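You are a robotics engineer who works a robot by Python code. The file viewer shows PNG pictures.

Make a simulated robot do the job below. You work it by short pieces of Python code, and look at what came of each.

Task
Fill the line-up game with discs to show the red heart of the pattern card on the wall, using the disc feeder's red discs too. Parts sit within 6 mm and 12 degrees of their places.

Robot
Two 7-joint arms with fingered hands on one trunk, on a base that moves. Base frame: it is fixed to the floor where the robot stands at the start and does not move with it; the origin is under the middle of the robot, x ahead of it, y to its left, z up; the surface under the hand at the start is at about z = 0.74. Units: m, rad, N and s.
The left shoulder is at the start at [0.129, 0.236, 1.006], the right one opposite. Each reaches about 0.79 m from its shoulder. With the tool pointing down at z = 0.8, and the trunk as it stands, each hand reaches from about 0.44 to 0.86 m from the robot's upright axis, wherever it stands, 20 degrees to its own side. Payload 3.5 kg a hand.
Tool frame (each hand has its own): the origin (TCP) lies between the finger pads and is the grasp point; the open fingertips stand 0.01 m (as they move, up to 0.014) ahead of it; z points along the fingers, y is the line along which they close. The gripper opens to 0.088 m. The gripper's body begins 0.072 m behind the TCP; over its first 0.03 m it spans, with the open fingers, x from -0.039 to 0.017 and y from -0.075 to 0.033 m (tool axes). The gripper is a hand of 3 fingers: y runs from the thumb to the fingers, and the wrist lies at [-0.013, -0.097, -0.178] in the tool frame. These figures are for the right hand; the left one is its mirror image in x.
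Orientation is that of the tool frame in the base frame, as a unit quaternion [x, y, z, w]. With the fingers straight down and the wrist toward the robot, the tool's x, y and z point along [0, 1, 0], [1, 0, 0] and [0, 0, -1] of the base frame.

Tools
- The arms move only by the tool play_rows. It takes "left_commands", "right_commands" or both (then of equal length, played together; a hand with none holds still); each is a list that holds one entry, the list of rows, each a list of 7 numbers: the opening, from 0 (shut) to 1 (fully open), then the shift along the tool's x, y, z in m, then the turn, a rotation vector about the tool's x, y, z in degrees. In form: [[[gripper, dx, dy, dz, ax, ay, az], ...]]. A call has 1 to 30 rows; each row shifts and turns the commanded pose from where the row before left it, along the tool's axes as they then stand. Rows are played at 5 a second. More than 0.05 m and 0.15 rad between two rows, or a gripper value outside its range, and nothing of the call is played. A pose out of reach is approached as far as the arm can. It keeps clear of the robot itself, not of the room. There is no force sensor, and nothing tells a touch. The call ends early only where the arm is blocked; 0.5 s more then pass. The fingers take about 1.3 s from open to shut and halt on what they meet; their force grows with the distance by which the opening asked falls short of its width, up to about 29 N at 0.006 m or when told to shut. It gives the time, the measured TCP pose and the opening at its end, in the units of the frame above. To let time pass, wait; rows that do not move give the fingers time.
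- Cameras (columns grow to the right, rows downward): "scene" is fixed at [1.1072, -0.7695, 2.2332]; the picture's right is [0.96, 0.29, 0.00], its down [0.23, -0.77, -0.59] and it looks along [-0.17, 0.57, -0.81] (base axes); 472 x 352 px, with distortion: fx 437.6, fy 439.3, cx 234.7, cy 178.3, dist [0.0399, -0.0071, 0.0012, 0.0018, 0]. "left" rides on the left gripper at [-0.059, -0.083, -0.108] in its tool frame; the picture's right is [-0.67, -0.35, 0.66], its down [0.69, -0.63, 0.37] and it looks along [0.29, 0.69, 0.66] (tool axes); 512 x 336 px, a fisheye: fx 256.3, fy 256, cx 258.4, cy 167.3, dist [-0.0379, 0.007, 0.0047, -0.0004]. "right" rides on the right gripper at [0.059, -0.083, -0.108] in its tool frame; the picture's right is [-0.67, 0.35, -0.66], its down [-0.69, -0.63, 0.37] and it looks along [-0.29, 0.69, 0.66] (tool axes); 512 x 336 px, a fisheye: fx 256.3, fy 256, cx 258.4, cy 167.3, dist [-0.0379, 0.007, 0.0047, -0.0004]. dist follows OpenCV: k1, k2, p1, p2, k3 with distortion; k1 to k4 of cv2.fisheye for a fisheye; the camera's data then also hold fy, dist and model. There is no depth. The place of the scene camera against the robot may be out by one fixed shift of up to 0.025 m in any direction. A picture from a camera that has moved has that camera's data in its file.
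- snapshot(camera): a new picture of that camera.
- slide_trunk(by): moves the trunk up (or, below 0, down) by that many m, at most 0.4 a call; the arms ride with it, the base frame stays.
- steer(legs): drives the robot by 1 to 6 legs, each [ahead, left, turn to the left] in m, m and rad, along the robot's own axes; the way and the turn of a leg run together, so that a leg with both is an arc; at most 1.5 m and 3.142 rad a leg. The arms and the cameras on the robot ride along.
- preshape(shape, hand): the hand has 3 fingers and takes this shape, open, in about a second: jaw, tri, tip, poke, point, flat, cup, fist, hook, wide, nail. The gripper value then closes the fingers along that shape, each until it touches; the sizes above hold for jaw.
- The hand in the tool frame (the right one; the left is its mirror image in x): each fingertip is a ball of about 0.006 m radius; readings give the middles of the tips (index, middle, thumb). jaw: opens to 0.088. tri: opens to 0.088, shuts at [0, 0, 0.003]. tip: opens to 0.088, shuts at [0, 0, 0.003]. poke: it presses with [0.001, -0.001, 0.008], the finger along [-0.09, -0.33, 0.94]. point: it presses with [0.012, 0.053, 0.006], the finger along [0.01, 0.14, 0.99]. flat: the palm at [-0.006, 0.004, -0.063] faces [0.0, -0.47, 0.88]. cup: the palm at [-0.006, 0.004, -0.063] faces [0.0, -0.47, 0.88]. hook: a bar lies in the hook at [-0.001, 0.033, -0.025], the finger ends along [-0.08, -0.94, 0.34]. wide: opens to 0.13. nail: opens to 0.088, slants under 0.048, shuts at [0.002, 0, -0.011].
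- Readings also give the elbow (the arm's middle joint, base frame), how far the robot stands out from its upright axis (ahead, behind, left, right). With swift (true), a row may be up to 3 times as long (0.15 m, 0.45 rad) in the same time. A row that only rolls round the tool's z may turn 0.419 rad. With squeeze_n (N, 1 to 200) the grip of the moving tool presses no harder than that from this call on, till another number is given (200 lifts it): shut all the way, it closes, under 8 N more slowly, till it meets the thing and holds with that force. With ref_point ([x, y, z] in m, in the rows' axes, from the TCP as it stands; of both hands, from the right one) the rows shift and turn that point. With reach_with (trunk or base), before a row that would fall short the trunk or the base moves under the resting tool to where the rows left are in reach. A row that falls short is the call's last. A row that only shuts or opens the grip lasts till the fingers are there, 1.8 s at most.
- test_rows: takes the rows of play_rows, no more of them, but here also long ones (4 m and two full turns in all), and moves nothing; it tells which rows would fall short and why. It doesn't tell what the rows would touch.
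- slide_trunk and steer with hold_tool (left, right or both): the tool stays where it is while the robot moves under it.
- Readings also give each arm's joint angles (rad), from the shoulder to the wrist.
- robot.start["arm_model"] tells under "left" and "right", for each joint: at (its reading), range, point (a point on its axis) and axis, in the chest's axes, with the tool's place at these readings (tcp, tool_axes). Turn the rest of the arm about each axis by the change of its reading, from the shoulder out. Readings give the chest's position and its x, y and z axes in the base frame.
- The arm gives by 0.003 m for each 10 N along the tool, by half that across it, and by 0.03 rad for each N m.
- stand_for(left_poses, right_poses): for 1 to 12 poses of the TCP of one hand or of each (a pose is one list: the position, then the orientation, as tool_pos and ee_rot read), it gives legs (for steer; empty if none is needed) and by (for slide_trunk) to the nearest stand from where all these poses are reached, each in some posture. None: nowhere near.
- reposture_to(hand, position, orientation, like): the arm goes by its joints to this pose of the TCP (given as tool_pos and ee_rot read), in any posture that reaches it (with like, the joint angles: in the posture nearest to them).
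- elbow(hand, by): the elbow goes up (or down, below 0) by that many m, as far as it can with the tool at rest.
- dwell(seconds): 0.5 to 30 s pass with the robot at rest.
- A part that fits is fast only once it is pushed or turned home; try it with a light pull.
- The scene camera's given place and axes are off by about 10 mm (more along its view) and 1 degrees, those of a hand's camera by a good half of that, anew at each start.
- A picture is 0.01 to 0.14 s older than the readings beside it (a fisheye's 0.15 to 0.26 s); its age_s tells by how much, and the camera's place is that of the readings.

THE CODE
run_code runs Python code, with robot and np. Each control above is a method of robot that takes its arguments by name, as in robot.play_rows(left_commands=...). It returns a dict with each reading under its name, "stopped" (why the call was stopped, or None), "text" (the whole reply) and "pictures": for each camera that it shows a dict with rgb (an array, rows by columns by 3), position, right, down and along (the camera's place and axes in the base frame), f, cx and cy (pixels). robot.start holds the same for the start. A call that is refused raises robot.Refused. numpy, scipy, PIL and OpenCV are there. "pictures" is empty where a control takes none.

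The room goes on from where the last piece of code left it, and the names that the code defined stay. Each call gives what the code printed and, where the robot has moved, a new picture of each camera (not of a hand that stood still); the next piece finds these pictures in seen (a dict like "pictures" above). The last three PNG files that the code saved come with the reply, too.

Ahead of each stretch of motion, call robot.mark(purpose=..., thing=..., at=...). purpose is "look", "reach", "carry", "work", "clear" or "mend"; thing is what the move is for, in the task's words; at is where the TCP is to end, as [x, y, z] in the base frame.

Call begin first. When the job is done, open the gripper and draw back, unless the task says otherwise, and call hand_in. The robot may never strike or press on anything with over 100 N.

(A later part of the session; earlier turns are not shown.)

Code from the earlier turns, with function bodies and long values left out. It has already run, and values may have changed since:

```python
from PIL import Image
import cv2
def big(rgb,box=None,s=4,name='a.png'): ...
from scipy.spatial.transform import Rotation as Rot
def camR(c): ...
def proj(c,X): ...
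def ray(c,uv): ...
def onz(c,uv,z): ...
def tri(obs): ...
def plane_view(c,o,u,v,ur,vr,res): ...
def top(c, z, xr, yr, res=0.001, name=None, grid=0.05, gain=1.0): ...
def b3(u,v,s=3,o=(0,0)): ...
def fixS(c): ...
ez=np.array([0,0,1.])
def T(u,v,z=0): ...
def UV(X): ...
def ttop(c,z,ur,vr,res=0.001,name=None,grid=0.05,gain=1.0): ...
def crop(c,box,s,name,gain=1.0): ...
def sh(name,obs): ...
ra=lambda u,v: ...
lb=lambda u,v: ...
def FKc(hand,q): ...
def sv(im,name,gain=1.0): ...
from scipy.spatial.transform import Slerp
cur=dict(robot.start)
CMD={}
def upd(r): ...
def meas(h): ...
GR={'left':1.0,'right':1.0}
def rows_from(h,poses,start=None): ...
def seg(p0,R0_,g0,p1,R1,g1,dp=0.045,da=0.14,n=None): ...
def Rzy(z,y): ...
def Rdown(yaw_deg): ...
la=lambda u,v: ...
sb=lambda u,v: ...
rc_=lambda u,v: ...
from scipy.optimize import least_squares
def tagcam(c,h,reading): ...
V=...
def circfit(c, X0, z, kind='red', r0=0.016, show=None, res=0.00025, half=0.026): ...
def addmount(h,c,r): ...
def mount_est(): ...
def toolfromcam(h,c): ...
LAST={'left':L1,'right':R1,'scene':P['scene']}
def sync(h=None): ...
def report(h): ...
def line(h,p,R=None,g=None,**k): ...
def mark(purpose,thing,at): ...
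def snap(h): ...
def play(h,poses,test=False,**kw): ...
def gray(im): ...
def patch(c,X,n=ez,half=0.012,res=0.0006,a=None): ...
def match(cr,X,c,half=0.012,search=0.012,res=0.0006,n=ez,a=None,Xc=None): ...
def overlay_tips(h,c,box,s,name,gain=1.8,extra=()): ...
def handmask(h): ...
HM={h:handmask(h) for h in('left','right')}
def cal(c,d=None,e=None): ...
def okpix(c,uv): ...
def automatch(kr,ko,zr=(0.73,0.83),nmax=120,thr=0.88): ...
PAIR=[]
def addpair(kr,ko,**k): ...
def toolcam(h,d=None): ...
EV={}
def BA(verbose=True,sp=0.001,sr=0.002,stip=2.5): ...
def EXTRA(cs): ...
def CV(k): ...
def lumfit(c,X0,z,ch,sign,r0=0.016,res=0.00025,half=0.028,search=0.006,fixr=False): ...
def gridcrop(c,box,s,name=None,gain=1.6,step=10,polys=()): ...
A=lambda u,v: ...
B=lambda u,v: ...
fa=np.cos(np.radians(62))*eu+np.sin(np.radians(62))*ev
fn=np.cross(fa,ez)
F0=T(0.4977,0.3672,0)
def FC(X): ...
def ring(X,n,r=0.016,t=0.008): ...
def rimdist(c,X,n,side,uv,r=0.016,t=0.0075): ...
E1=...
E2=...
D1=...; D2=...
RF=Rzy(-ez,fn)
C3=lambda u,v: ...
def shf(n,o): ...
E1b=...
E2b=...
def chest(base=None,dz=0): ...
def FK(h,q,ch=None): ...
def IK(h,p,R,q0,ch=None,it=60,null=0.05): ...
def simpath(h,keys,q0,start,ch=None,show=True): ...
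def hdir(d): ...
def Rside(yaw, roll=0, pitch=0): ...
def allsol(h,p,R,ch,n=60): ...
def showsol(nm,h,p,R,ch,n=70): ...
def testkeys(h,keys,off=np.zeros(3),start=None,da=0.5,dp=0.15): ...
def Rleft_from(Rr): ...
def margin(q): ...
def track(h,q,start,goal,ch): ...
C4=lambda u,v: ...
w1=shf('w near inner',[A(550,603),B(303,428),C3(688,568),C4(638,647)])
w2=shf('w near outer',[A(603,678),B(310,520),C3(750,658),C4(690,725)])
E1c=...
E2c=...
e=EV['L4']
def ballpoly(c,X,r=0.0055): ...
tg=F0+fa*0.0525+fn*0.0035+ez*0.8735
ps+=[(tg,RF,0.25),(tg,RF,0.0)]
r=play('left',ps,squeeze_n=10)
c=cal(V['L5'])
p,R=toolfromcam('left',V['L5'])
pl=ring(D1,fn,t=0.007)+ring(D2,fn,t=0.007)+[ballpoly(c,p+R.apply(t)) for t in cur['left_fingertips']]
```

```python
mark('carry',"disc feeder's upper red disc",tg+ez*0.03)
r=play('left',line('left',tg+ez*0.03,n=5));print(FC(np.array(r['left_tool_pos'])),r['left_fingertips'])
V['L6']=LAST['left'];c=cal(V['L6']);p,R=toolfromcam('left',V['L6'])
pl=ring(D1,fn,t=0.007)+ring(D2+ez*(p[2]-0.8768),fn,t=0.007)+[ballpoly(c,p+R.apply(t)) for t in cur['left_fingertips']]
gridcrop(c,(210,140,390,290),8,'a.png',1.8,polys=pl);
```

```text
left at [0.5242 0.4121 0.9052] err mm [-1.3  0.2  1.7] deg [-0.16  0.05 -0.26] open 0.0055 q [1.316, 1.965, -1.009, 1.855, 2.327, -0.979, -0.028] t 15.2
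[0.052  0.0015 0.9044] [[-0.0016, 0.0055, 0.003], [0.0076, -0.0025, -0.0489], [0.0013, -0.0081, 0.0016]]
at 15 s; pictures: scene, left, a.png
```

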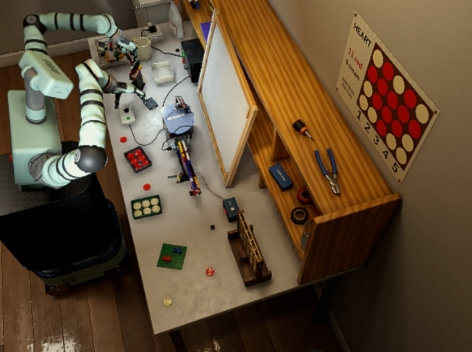

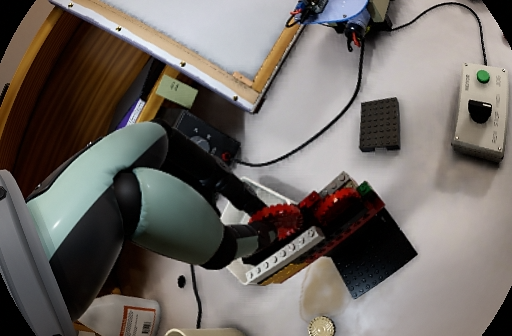

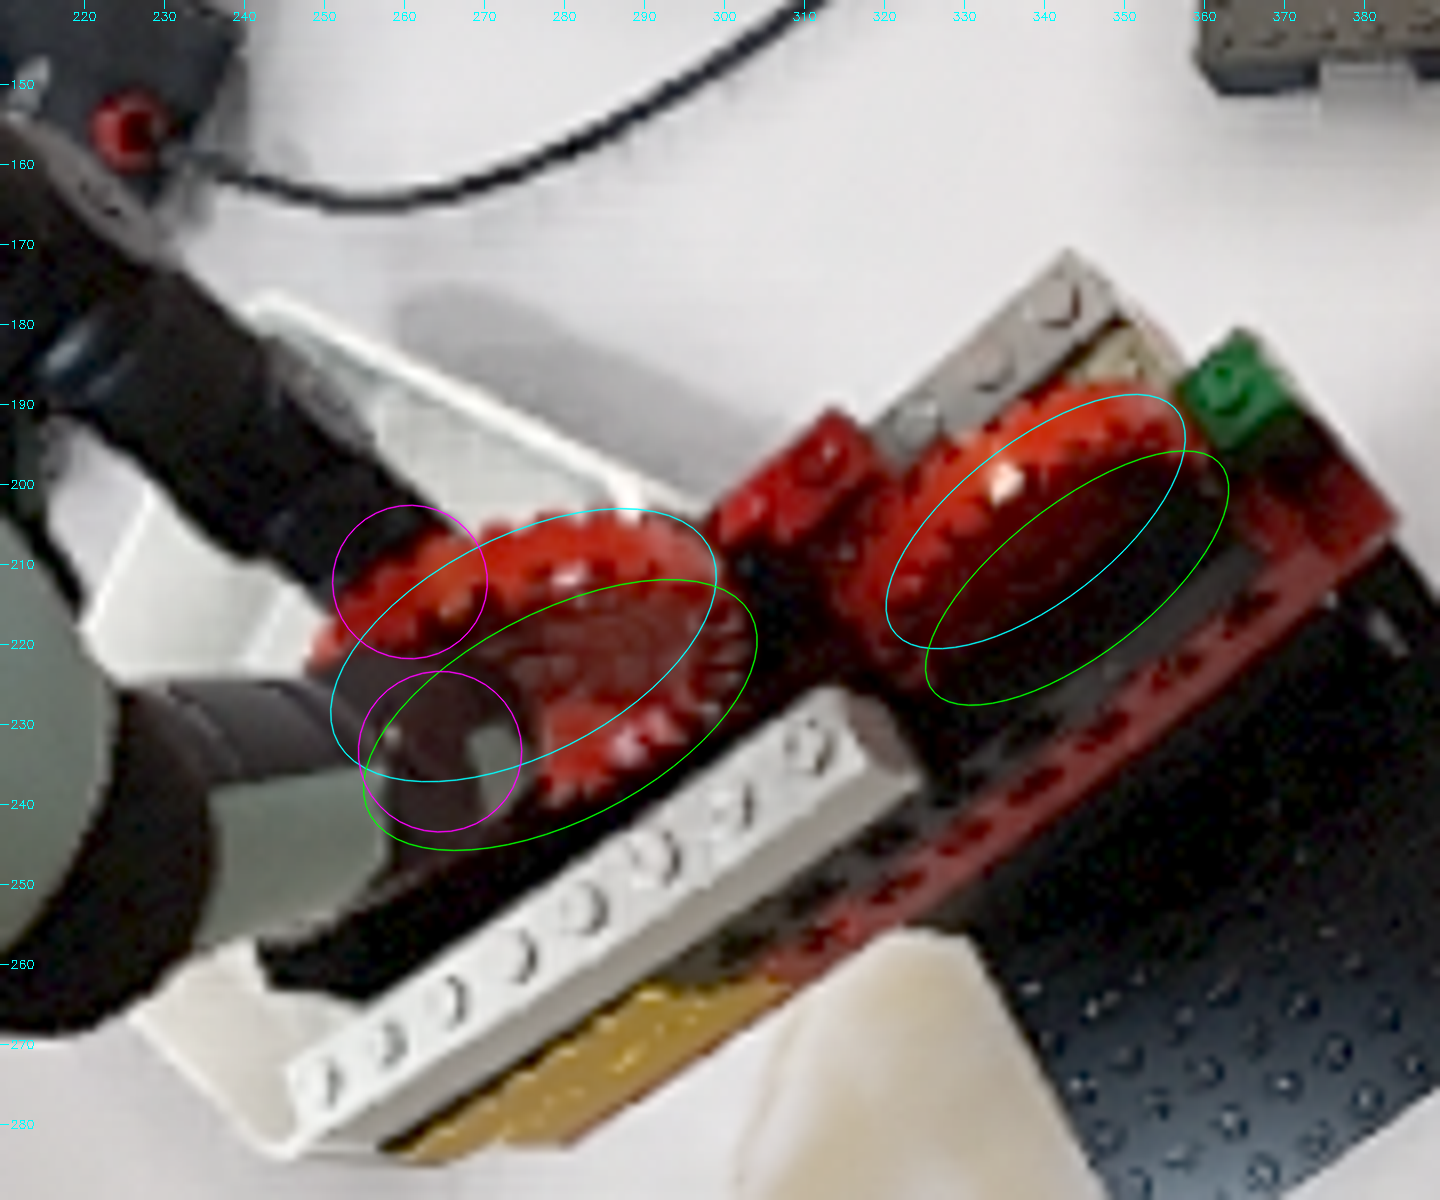

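```python
gridcrop(V['L6'],(235,190,320,255),16,'a.png',2.2);
s2=fixS(seen['scene']);gridcrop(cal(dict(seen['scene'],hand='scene')),(112,40,162,102),18,'b.png',1.6);
```

```text
at 15 s; pictures: a.png, b.png
```

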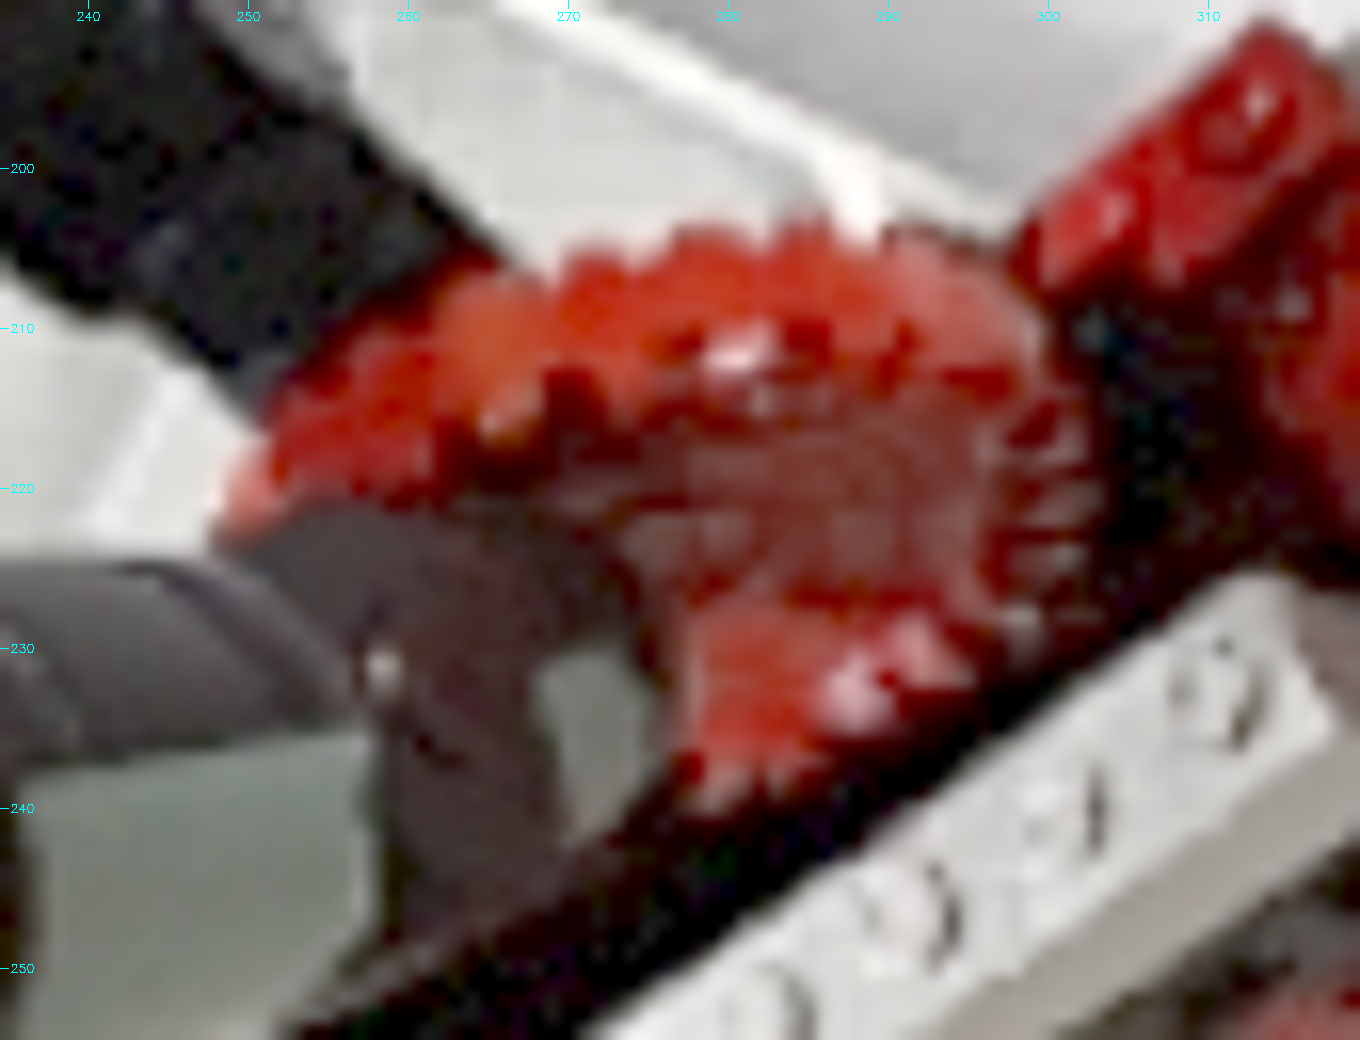

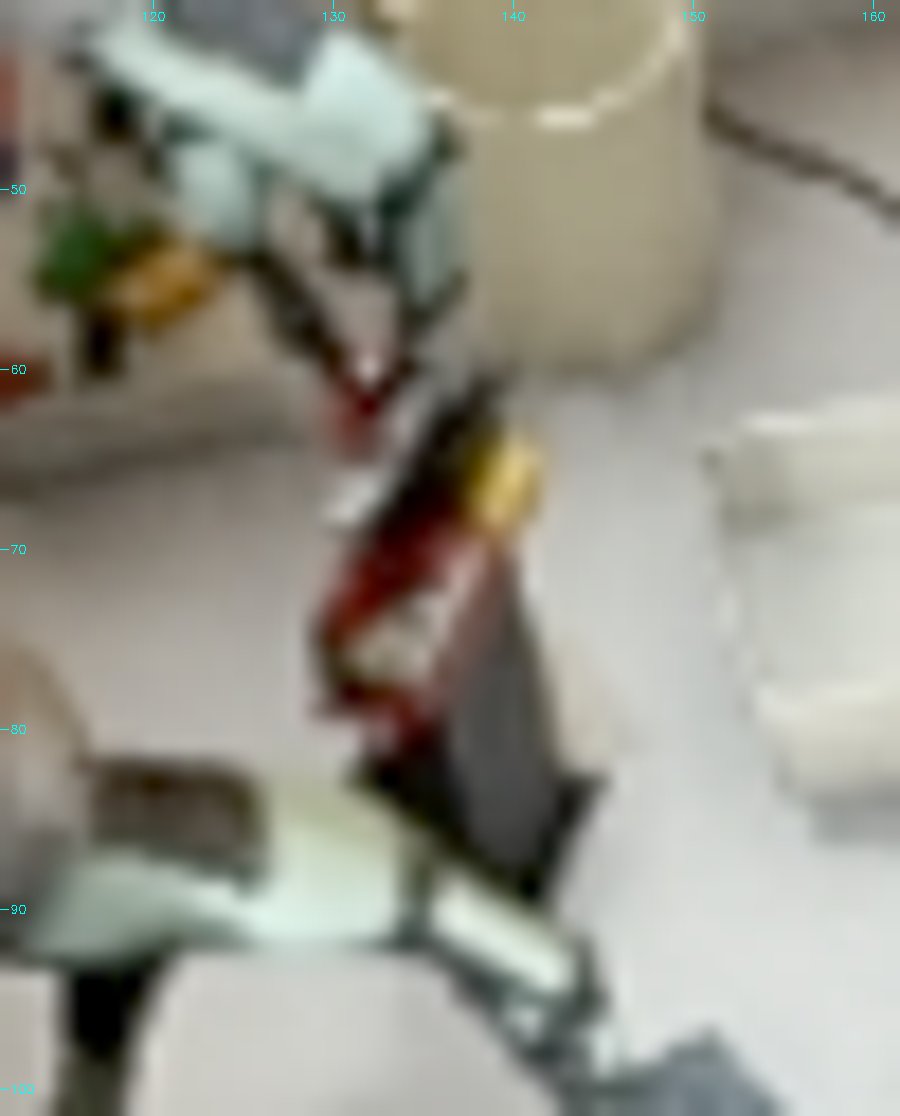

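```python
def ringpts(X,n,side,r=0.016,t=0.007,N=180):
    n=np.array(n,float);n/=np.linalg.norm(n);a=np.cross(n,[0.3,0.2,0.9]);a/=np.linalg.norm(a);b=np.cross(n,a);an=np.linspace(0,2*np.pi,N)
    return X+r*(np.outer(np.cos(an),a)+np.outer(np.sin(an),b))+side*n*t/2
def polyd(q,uv):
    uv=np.array(uv);a=q[:-1];b=q[1:]
    tt=np.clip(np.einsum('ij,ij->i',uv-a,b-a)/np.einsum('ij,ij->i',b-a,b-a),0,1);P_=a+(b-a)*tt[:,None]
    d=np.linalg.norm(P_-uv,axis=1);i=d.argmin();cen=q.mean(0)
    return d[i]*np.sign(np.linalg.norm(uv-cen)-np.linalg.norm(P_[i]-cen))
def fitdisc(obs,X0,n0,sx=(0.01,0.01,0.01),sn=0.4,t=0.007,r=0.016,sig=0.5):
    n0=np.array(n0,float);a=np.cross(n0,[0.3,0.2,0.9]);a/=np.linalg.norm(a);b=np.cross(n0,a)
    def un(x): n=n0+a*x[3]+b*x[4];return np.array(X0)+x[:3],n/np.linalg.norm(n)
    def f(x):
        X,n=un(x);out=[]
        for c,side,uvs in obs:
            q=proj(c,ringpts(X,n,side,r,t));out+=[polyd(q,uv)/sig for uv in uvs]
        return np.r_[out,x[:3]/np.array(sx),x[3:]/sn]
    s=least_squares(f,np.zeros(5),x_scale=[.001,.001,.001,.05,.05]);X,n=un(s.x)
    sd=np.sqrt(np.diag(np.linalg.inv(s.jac.T@s.jac)))
    print('disc',np.round(X*1000,1),'n',np.round(n,3),'rms px %.2f'%(np.std(s.fun[:-5])*sig),'sd',np.round(sd[:3]*1000,1),np.round(np.degrees(sd[3:]),1))
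    return X,n
tc=toolcam('left');tc['rgb']=V['L6']['rgb']
k=lambda l:[b3(u,v,16,(235,190)) for u,v in l]
far=k([(225,490),(300,375),(380,305),(470,265),(590,243),(700,225),(800,220),(920,232),(1000,275)])
near=k([(500,432),(610,400),(730,375),(850,362),(1080,450),(1098,510),(1070,590),(1015,650),(940,705),(800,775),(720,805)])
Xd,nd=fitdisc([(tc,1,far),(tc,-1,near)],[0,-0.001,0.017],[0,1,0],sx=(0.004,0.001,0.004))
gridcrop(tc,(235,190,320,255),16,'a.png',2.2,polys=ring(Xd,nd,t=0.007)+[ballpoly(tc,np.array(t)) for t in cur['left_fingertips']]);
addpair('L6','L3',zr=(0.735,0.76));addpair('L6','L4',zr=(0.735,0.76));BA(False)
pl=[(w1[None],(0,255,255)),(w2[None],(0,255,255))]+[((F0+fa*a+fn*b+ez*c)[None],(0,255,255)) for a,b,c in[(0.0035,0.02,0.8513),(0.0268,0.0174,0.8622),(0.102,-0.0115,0.8645)]]
gridcrop(CV('L6'),(230,150,430,310),7,'b.png',1.8,polys=pl+ring(D1,fn,t=0.007));
```

```text
disc [-0.6  1.1 15. ] n [-0.169  0.983  0.077] rms px 0.41 sd [0.4 0.6 0.9] [1.1 0.6]
L6 L3 53
L6 L4 75
left [ 2.4 -2.4  7.1] [-0.33  0.04  0.48] sd [0.9 1.1 1.6] [0.18 0.21 0.13]
right [-2.8 -3.6 -7.7] [-0.16 -0.1  -0.19] sd [1.1 1.1 1.7] [0.19 0.21 0.13]
scene [ -1.   -0.2 -35.3] [-1.04  0.01  0.45] sd [13.1  8.4 10.8] [0.26 0.39 0.27]
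left [0.1 0.8] left [ 0.7 -0.5] left [-2.2  0. ] right [-1.3  0.5] right [-1.1  0.3] right [ 1.3 -0.2]
at 15 s; pictures: a.png, b.png
```

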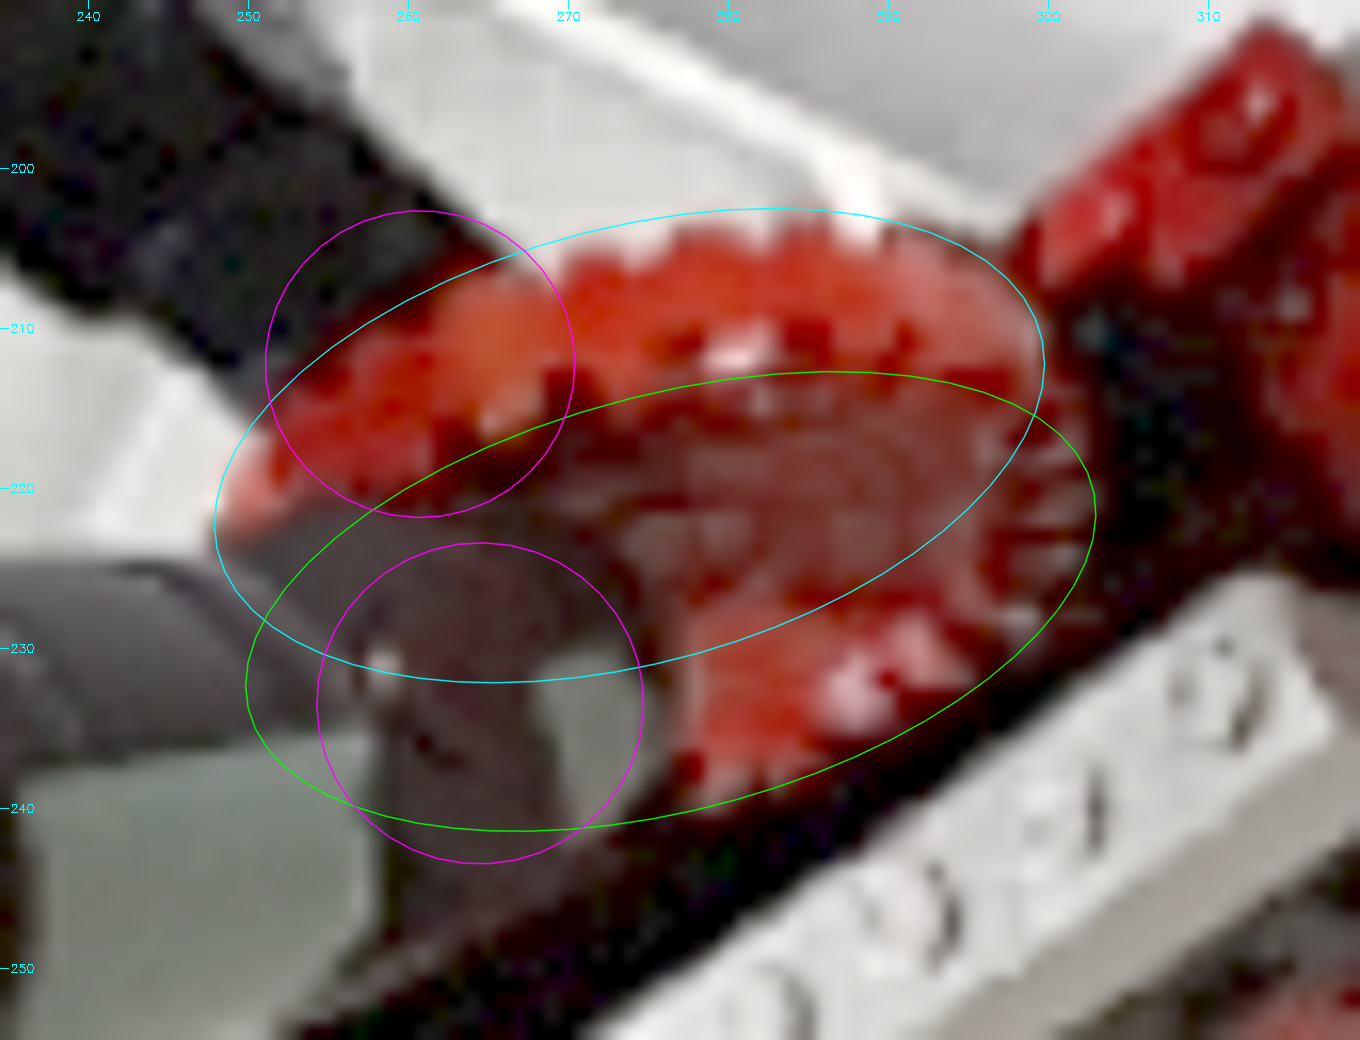

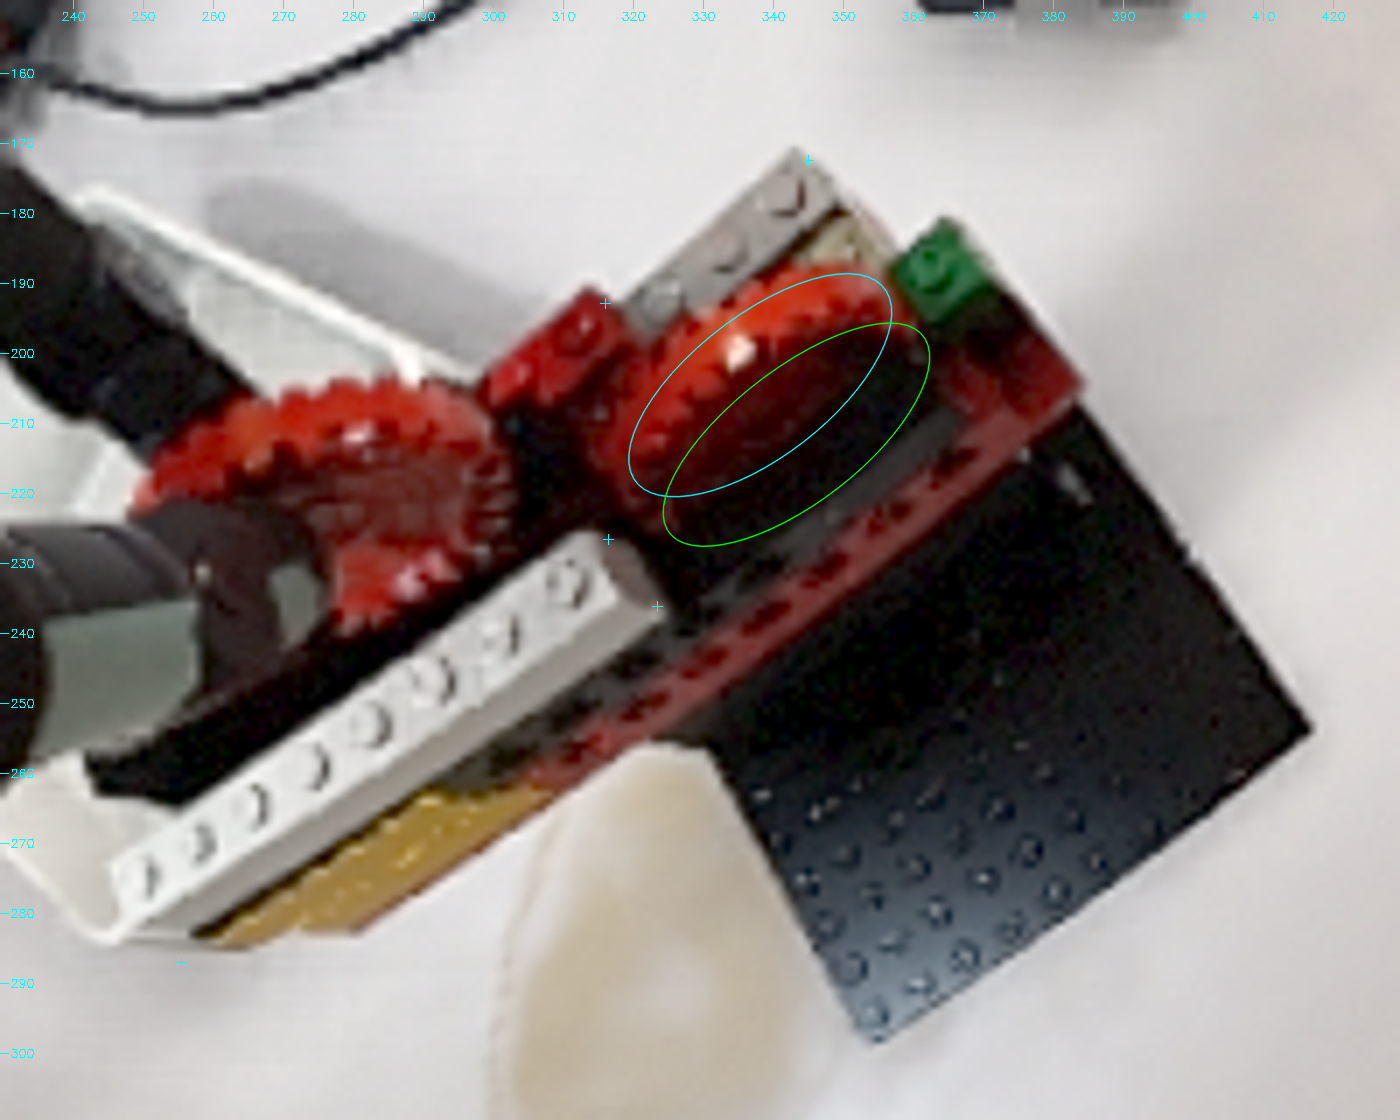

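```python
def rotalign(a,b):
    a=np.array(a)/np.linalg.norm(a);b=np.array(b)/np.linalg.norm(b);w=np.cross(a,b);s=np.linalg.norm(w)
    return Rot.from_rotvec(w/max(s,1e-12)*np.arctan2(s,a@b))
def smoothpath(keys,n=None,dp=0.045,da=0.135,ease=True,blend=0.03):
    """keys: list of (p,R,g); rounded corners, evenly paced rows"""
    dense=[keys[0]]
    for a,b in zip(keys[:-1],keys[1:]): dense+=seg(a[0],a[1],a[2],b[0],b[1],b[2],dp=0.002,da=0.006)
    Pn=np.array([d[0] for d in dense]);Q=np.array([d[1].as_quat() for d in dense]);Gv=np.array([d[2] for d in dense])
    for i in range(1,len(Q)):
        if Q[i]@Q[i-1]<0: Q[i]*=-1
    w=int(blend/0.002);N=len(Pn);P2=Pn.copy();Q2=Q.copy()
    for i in range(N):
        k=min(w,i,N-1-i);P2[i]=Pn[i-k:i+k+1].mean(0);Q2[i]=Q[i-k:i+k+1].mean(0)
    Rs=Rot.from_quat(Q2)
    ds=np.maximum(np.linalg.norm(np.diff(P2,axis=0),axis=1)/dp,(Rs[:-1].inv()*Rs[1:]).magnitude()/da)+1e-9
    s=np.r_[0,np.cumsum(ds)];L=s[-1]
    if n is None: n=int(np.ceil(L+(1.0 if ease and L>1 else 0)))
    wts=np.ones(n)
    if ease and n>2: wts[0]=wts[-1]=0.5
    tt=np.cumsum(wts)/wts.sum()*L;sl=Slerp(s,Rs)
    return [(np.array([np.interp(t,s,P2[:,j]) for j in range(3)]),sl(min(t,L)),float(np.interp(t,s,Gv))) for t in tt]
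def now(h): return (CMD[h][0],CMD[h][1],GR[h])
def play2(pl,pr,test=False,**kw):
    n=max(len(pl),len(pr));pl=pl+[pl[-1]]*(n-len(pl));pr=pr+[pr[-1]]*(n-len(pr))
    a=dict(left_commands=[rows_from('left',pl)],right_commands=[rows_from('right',pr)])
    if test: return robot.test_rows(**a)['text']
    r=robot.play_rows(**a,**kw);upd(r)
    for h,ps in(('left',pl),('right',pr)):
        addmount(h,snap(h),r);CMD[h]=(ps[-1][0],ps[-1][1]);GR[h]=ps[-1][2];report(h)
    if r['stopped']: print('STOPPED',r['stopped']);print(r['text'])
    return r
H=T(0.49,0.08,0.96);RrH=Rside(105,0,25)
dL,nL=np.array([-0.0006,0.0,0.016]),nd
RlH=Rleft_from(RrH)*rotalign(nL,[0,1,0])
pLH=H-RlH.apply(dL)
kl=[now('left'),(CMD['left'][0]+ez*0.05,CMD['left'][1],0),(pLH,RlH,0)]
kr=[now('right'),(H-RrH.apply([0,0,0.06]),RrH,0.55)]
pl=smoothpath(kl,dp=0.035,da=0.11);pr=smoothpath(kr,n=len(pl));print(len(pl),len(smoothpath(kr)))
print(play2(pl,pr,test=True))
simpath('left',[('H',pLH,RlH)],cur['left_joint angles'],CMD['left']);simpath('right',[('H',H,RrH)],cur['right_joint angles'],CMD['right']);
```

```text
12 10
every row is in reach
left fingertips at the last pose, as now bent (base frame): [[0.35, 0.35, 0.976], [0.328, 0.377, 1.016], [0.34, 0.359, 0.97]]
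right fingertips at the last pose, as now bent (base frame): [[0.421, 0.355, 0.992], [0.425, 0.353, 0.979], [0.36, 0.277, 0.988]]
H        [ 1.49  1.49 -0.88  2.2   2.12 -0.6   0.04] worst 0.0000 elbow [0.28 0.49 1.05] reach 0.319
H        [ 1.56  0.96 -1.03  2.14  1.09 -0.7   2.16] worst 0.0000 elbow [ 0.39 -0.39  0.99] reach 0.334
at 15 s; pictures: scene
```

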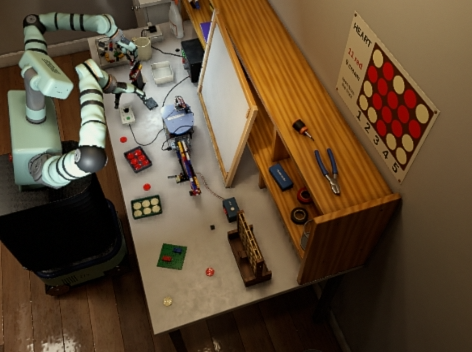

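```python
mark('carry',"disc feeder's upper red disc, to the right hand",pLH)
r=robot.preshape(shape='tip',hand='right');upd(r)
r=play2(pl,pr);print(r['left_fingertips'],r['right_fingertips'],r['left_elbow'],r['right_elbow'],r['chest position'])
V['L7']=LAST['left'];V['R7']=LAST['right']
big(V['L7']['rgb'],None,3,'a.png');big(V['R7']['rgb'],None,3,'b.png')
```

```text
left at [0.4869 0.0886 0.9769] err mm [-1.5  0.8  3. ] deg [-0.05 -0.14 -0.01] open 0.0035 q [1.583, 1.527, -0.955, 2.222, 2.14, -0.564, 0.033] t 19.7
right at [0.5019 0.0257 0.987 ] err mm [-2.2 -1.8  1.6] deg [-0.06 -0.16 -0.16] open 0.0482 q [1.623, 1.18, -1.016, 2.169, 1.351, -0.581, 1.951] t 19.7
[[-0.0019, 0.0047, 0.0033], [0.0076, -0.0025, -0.0489], [0.0004, -0.0086, 0.0024]] [[0.0002, 0.0309, 0.0028], [-0.0065, -0.0029, -0.0391], [-0.0001, -0.0313, 0.002]] [-0.0597, 0.5625, 1.0581] [0.5466, -0.1386, 1.0202] [0.0594, 0.0435, 1.0062]
at 20 s; pictures: scene, right, left, a.png, b.png
```

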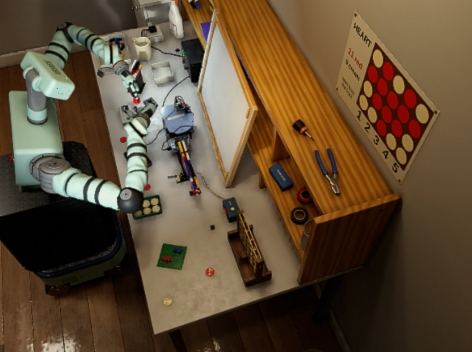

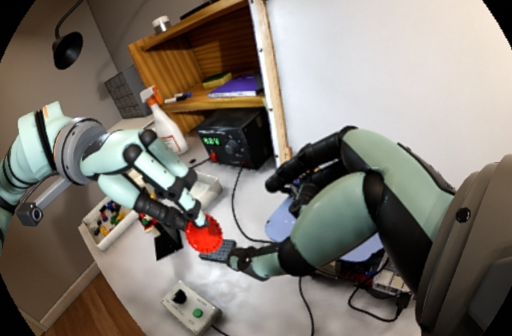

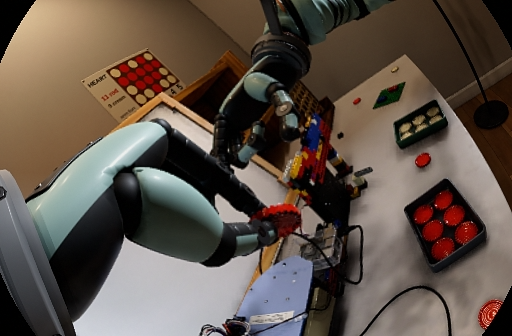

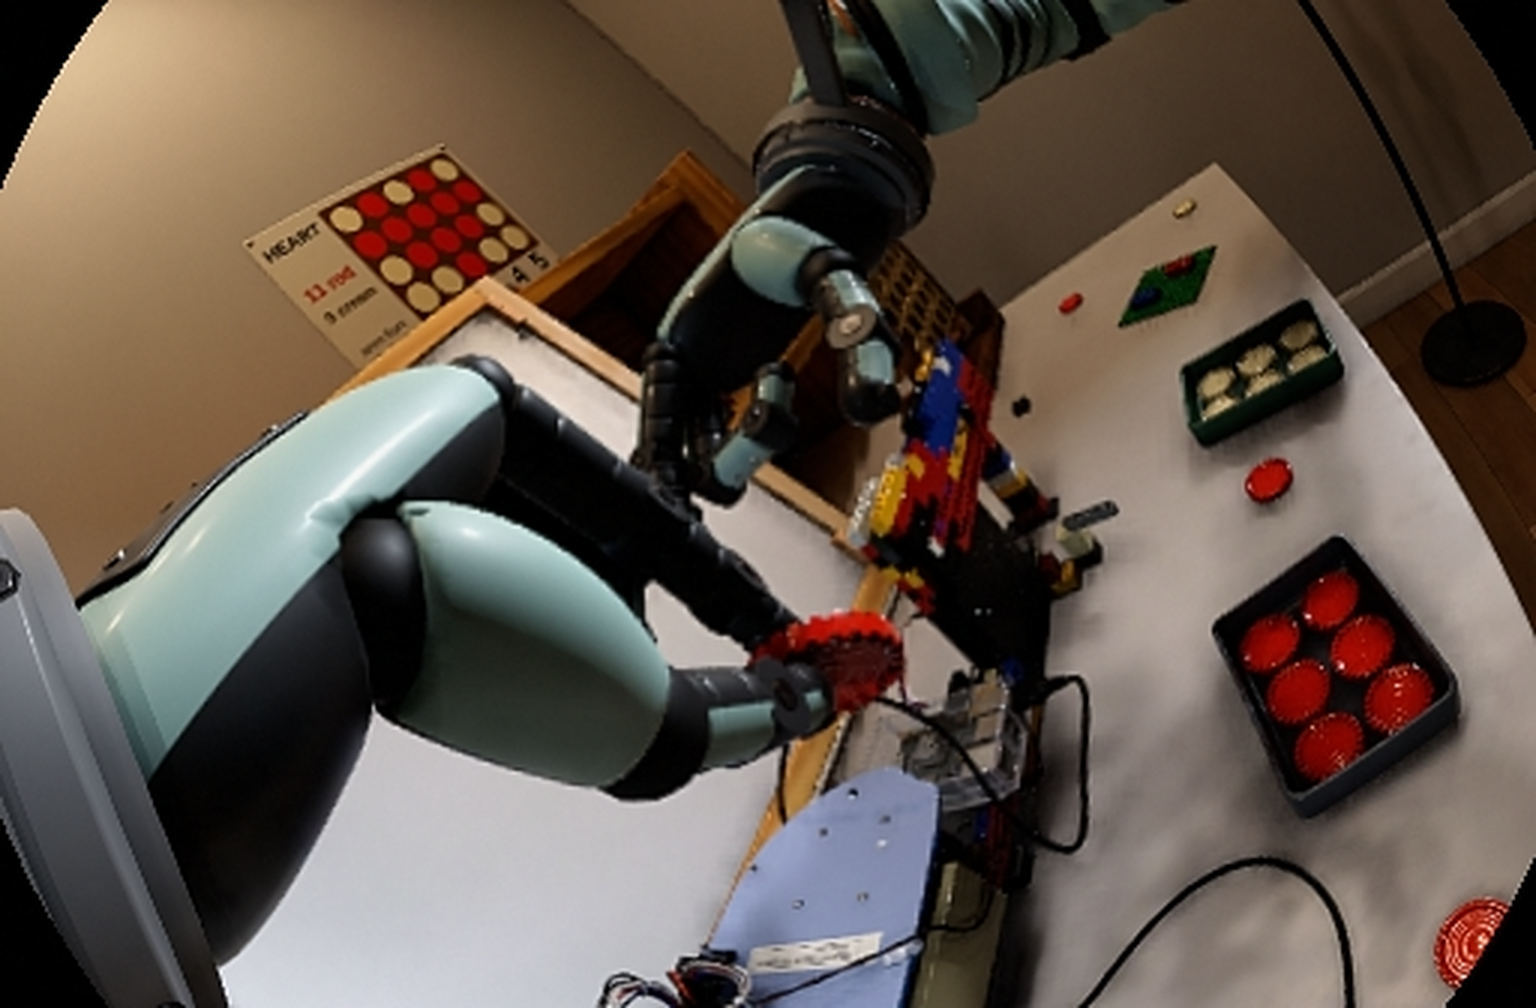

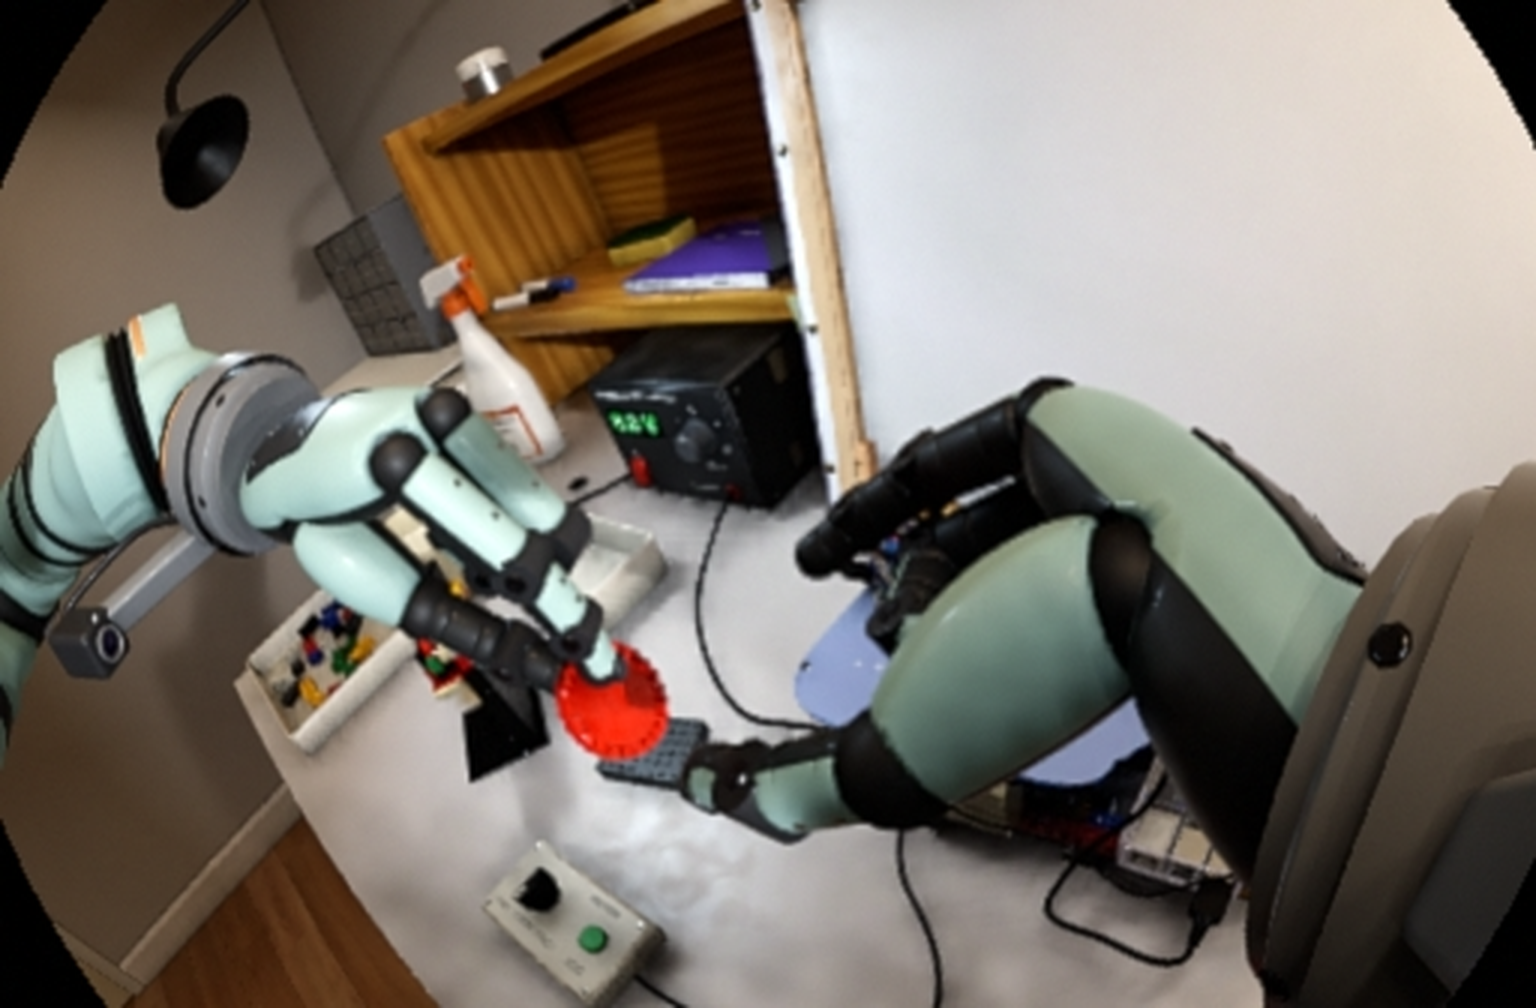

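```python
m=np.zeros((336,512),np.uint8);cv2.fillPoly(m,[np.array([(200,175),(215,110),(250,30),(255,0),(400,0),(315,60),(305,140),(305,240),(280,250)])],1)
MASKV={'L7':m.copy()}
m=np.zeros((336,512),np.uint8);cv2.fillPoly(m,[np.array([(0,130),(55,95),(160,125),(205,180),(228,230),(205,260),(100,200),(30,235),(0,260)])],1);MASKV['R7']=m
def addpair(kr,ko,**k):
    m=automatch(kr,ko,**k);n=0
    for uv,w,sc,z in m:
        if any(kk in MASKV and MASKV[kk][int(p[1]),int(p[0])] for kk,p in((kr,uv),(ko,w))): continue
        PAIR.append((kr,ko,uv.astype(float),w));n+=1
    print(kr,ko,n,end='; ')
for a,b in[('L7','L0'),('L7','R1'),('L7','R0'),('R7','R1'),('R7','L1'),('R7','L3')]: addpair(a,b,zr=(0.735,0.82))
BA(False);print(EV['L7'],EV['R7'])
gridcrop(V['L7'],(235,190,320,255),14,'a.png',1.8);
gridcrop(V['R7'],(165,190,265,280),12,'b.png',1.5);
a=gridcrop(V['R7'],(10,190,60,235),12,None,1.8);b=gridcrop(V['L7'],(205,105,305,175),540/70,None,2.0)
Image.fromarray(np.hstack([a,b[:540]])).save('c.png')
```

```text
L7 L0 38; L7 R1 34; L7 R0 17; R7 R1 17; R7 L1 9; R7 L3 5; left [ 2.6 -2.   6.7] [-0.33  0.01  0.37] sd [0.8 1.  1.3] [0.17 0.15 0.11]
right [-2.7 -3.7 -8.5] [-0.   -0.1  -0.25] sd [1.  0.9 1.3] [0.13 0.17 0.11]
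scene [ -0.8  -2.8 -32.8] [-1.06 -0.02  0.31] sd [13.   8.1  9.6] [0.26 0.39 0.25]
left [-0.   0.1] left [ 0.6 -1.1] left [-2.8 -1. ] right [-1.6  1.4] right [-1.4  1.1] right [ 1.1 -0.1] [ 0.00026035 -0.00012494 -0.0006566  -0.0001972   0.00052494  0.00010423] [ 0.00039611  0.00011     0.00024824  0.00107068 -0.0007845  -0.00086709]
at 20 s; pictures: a.png, b.png, c.png
```

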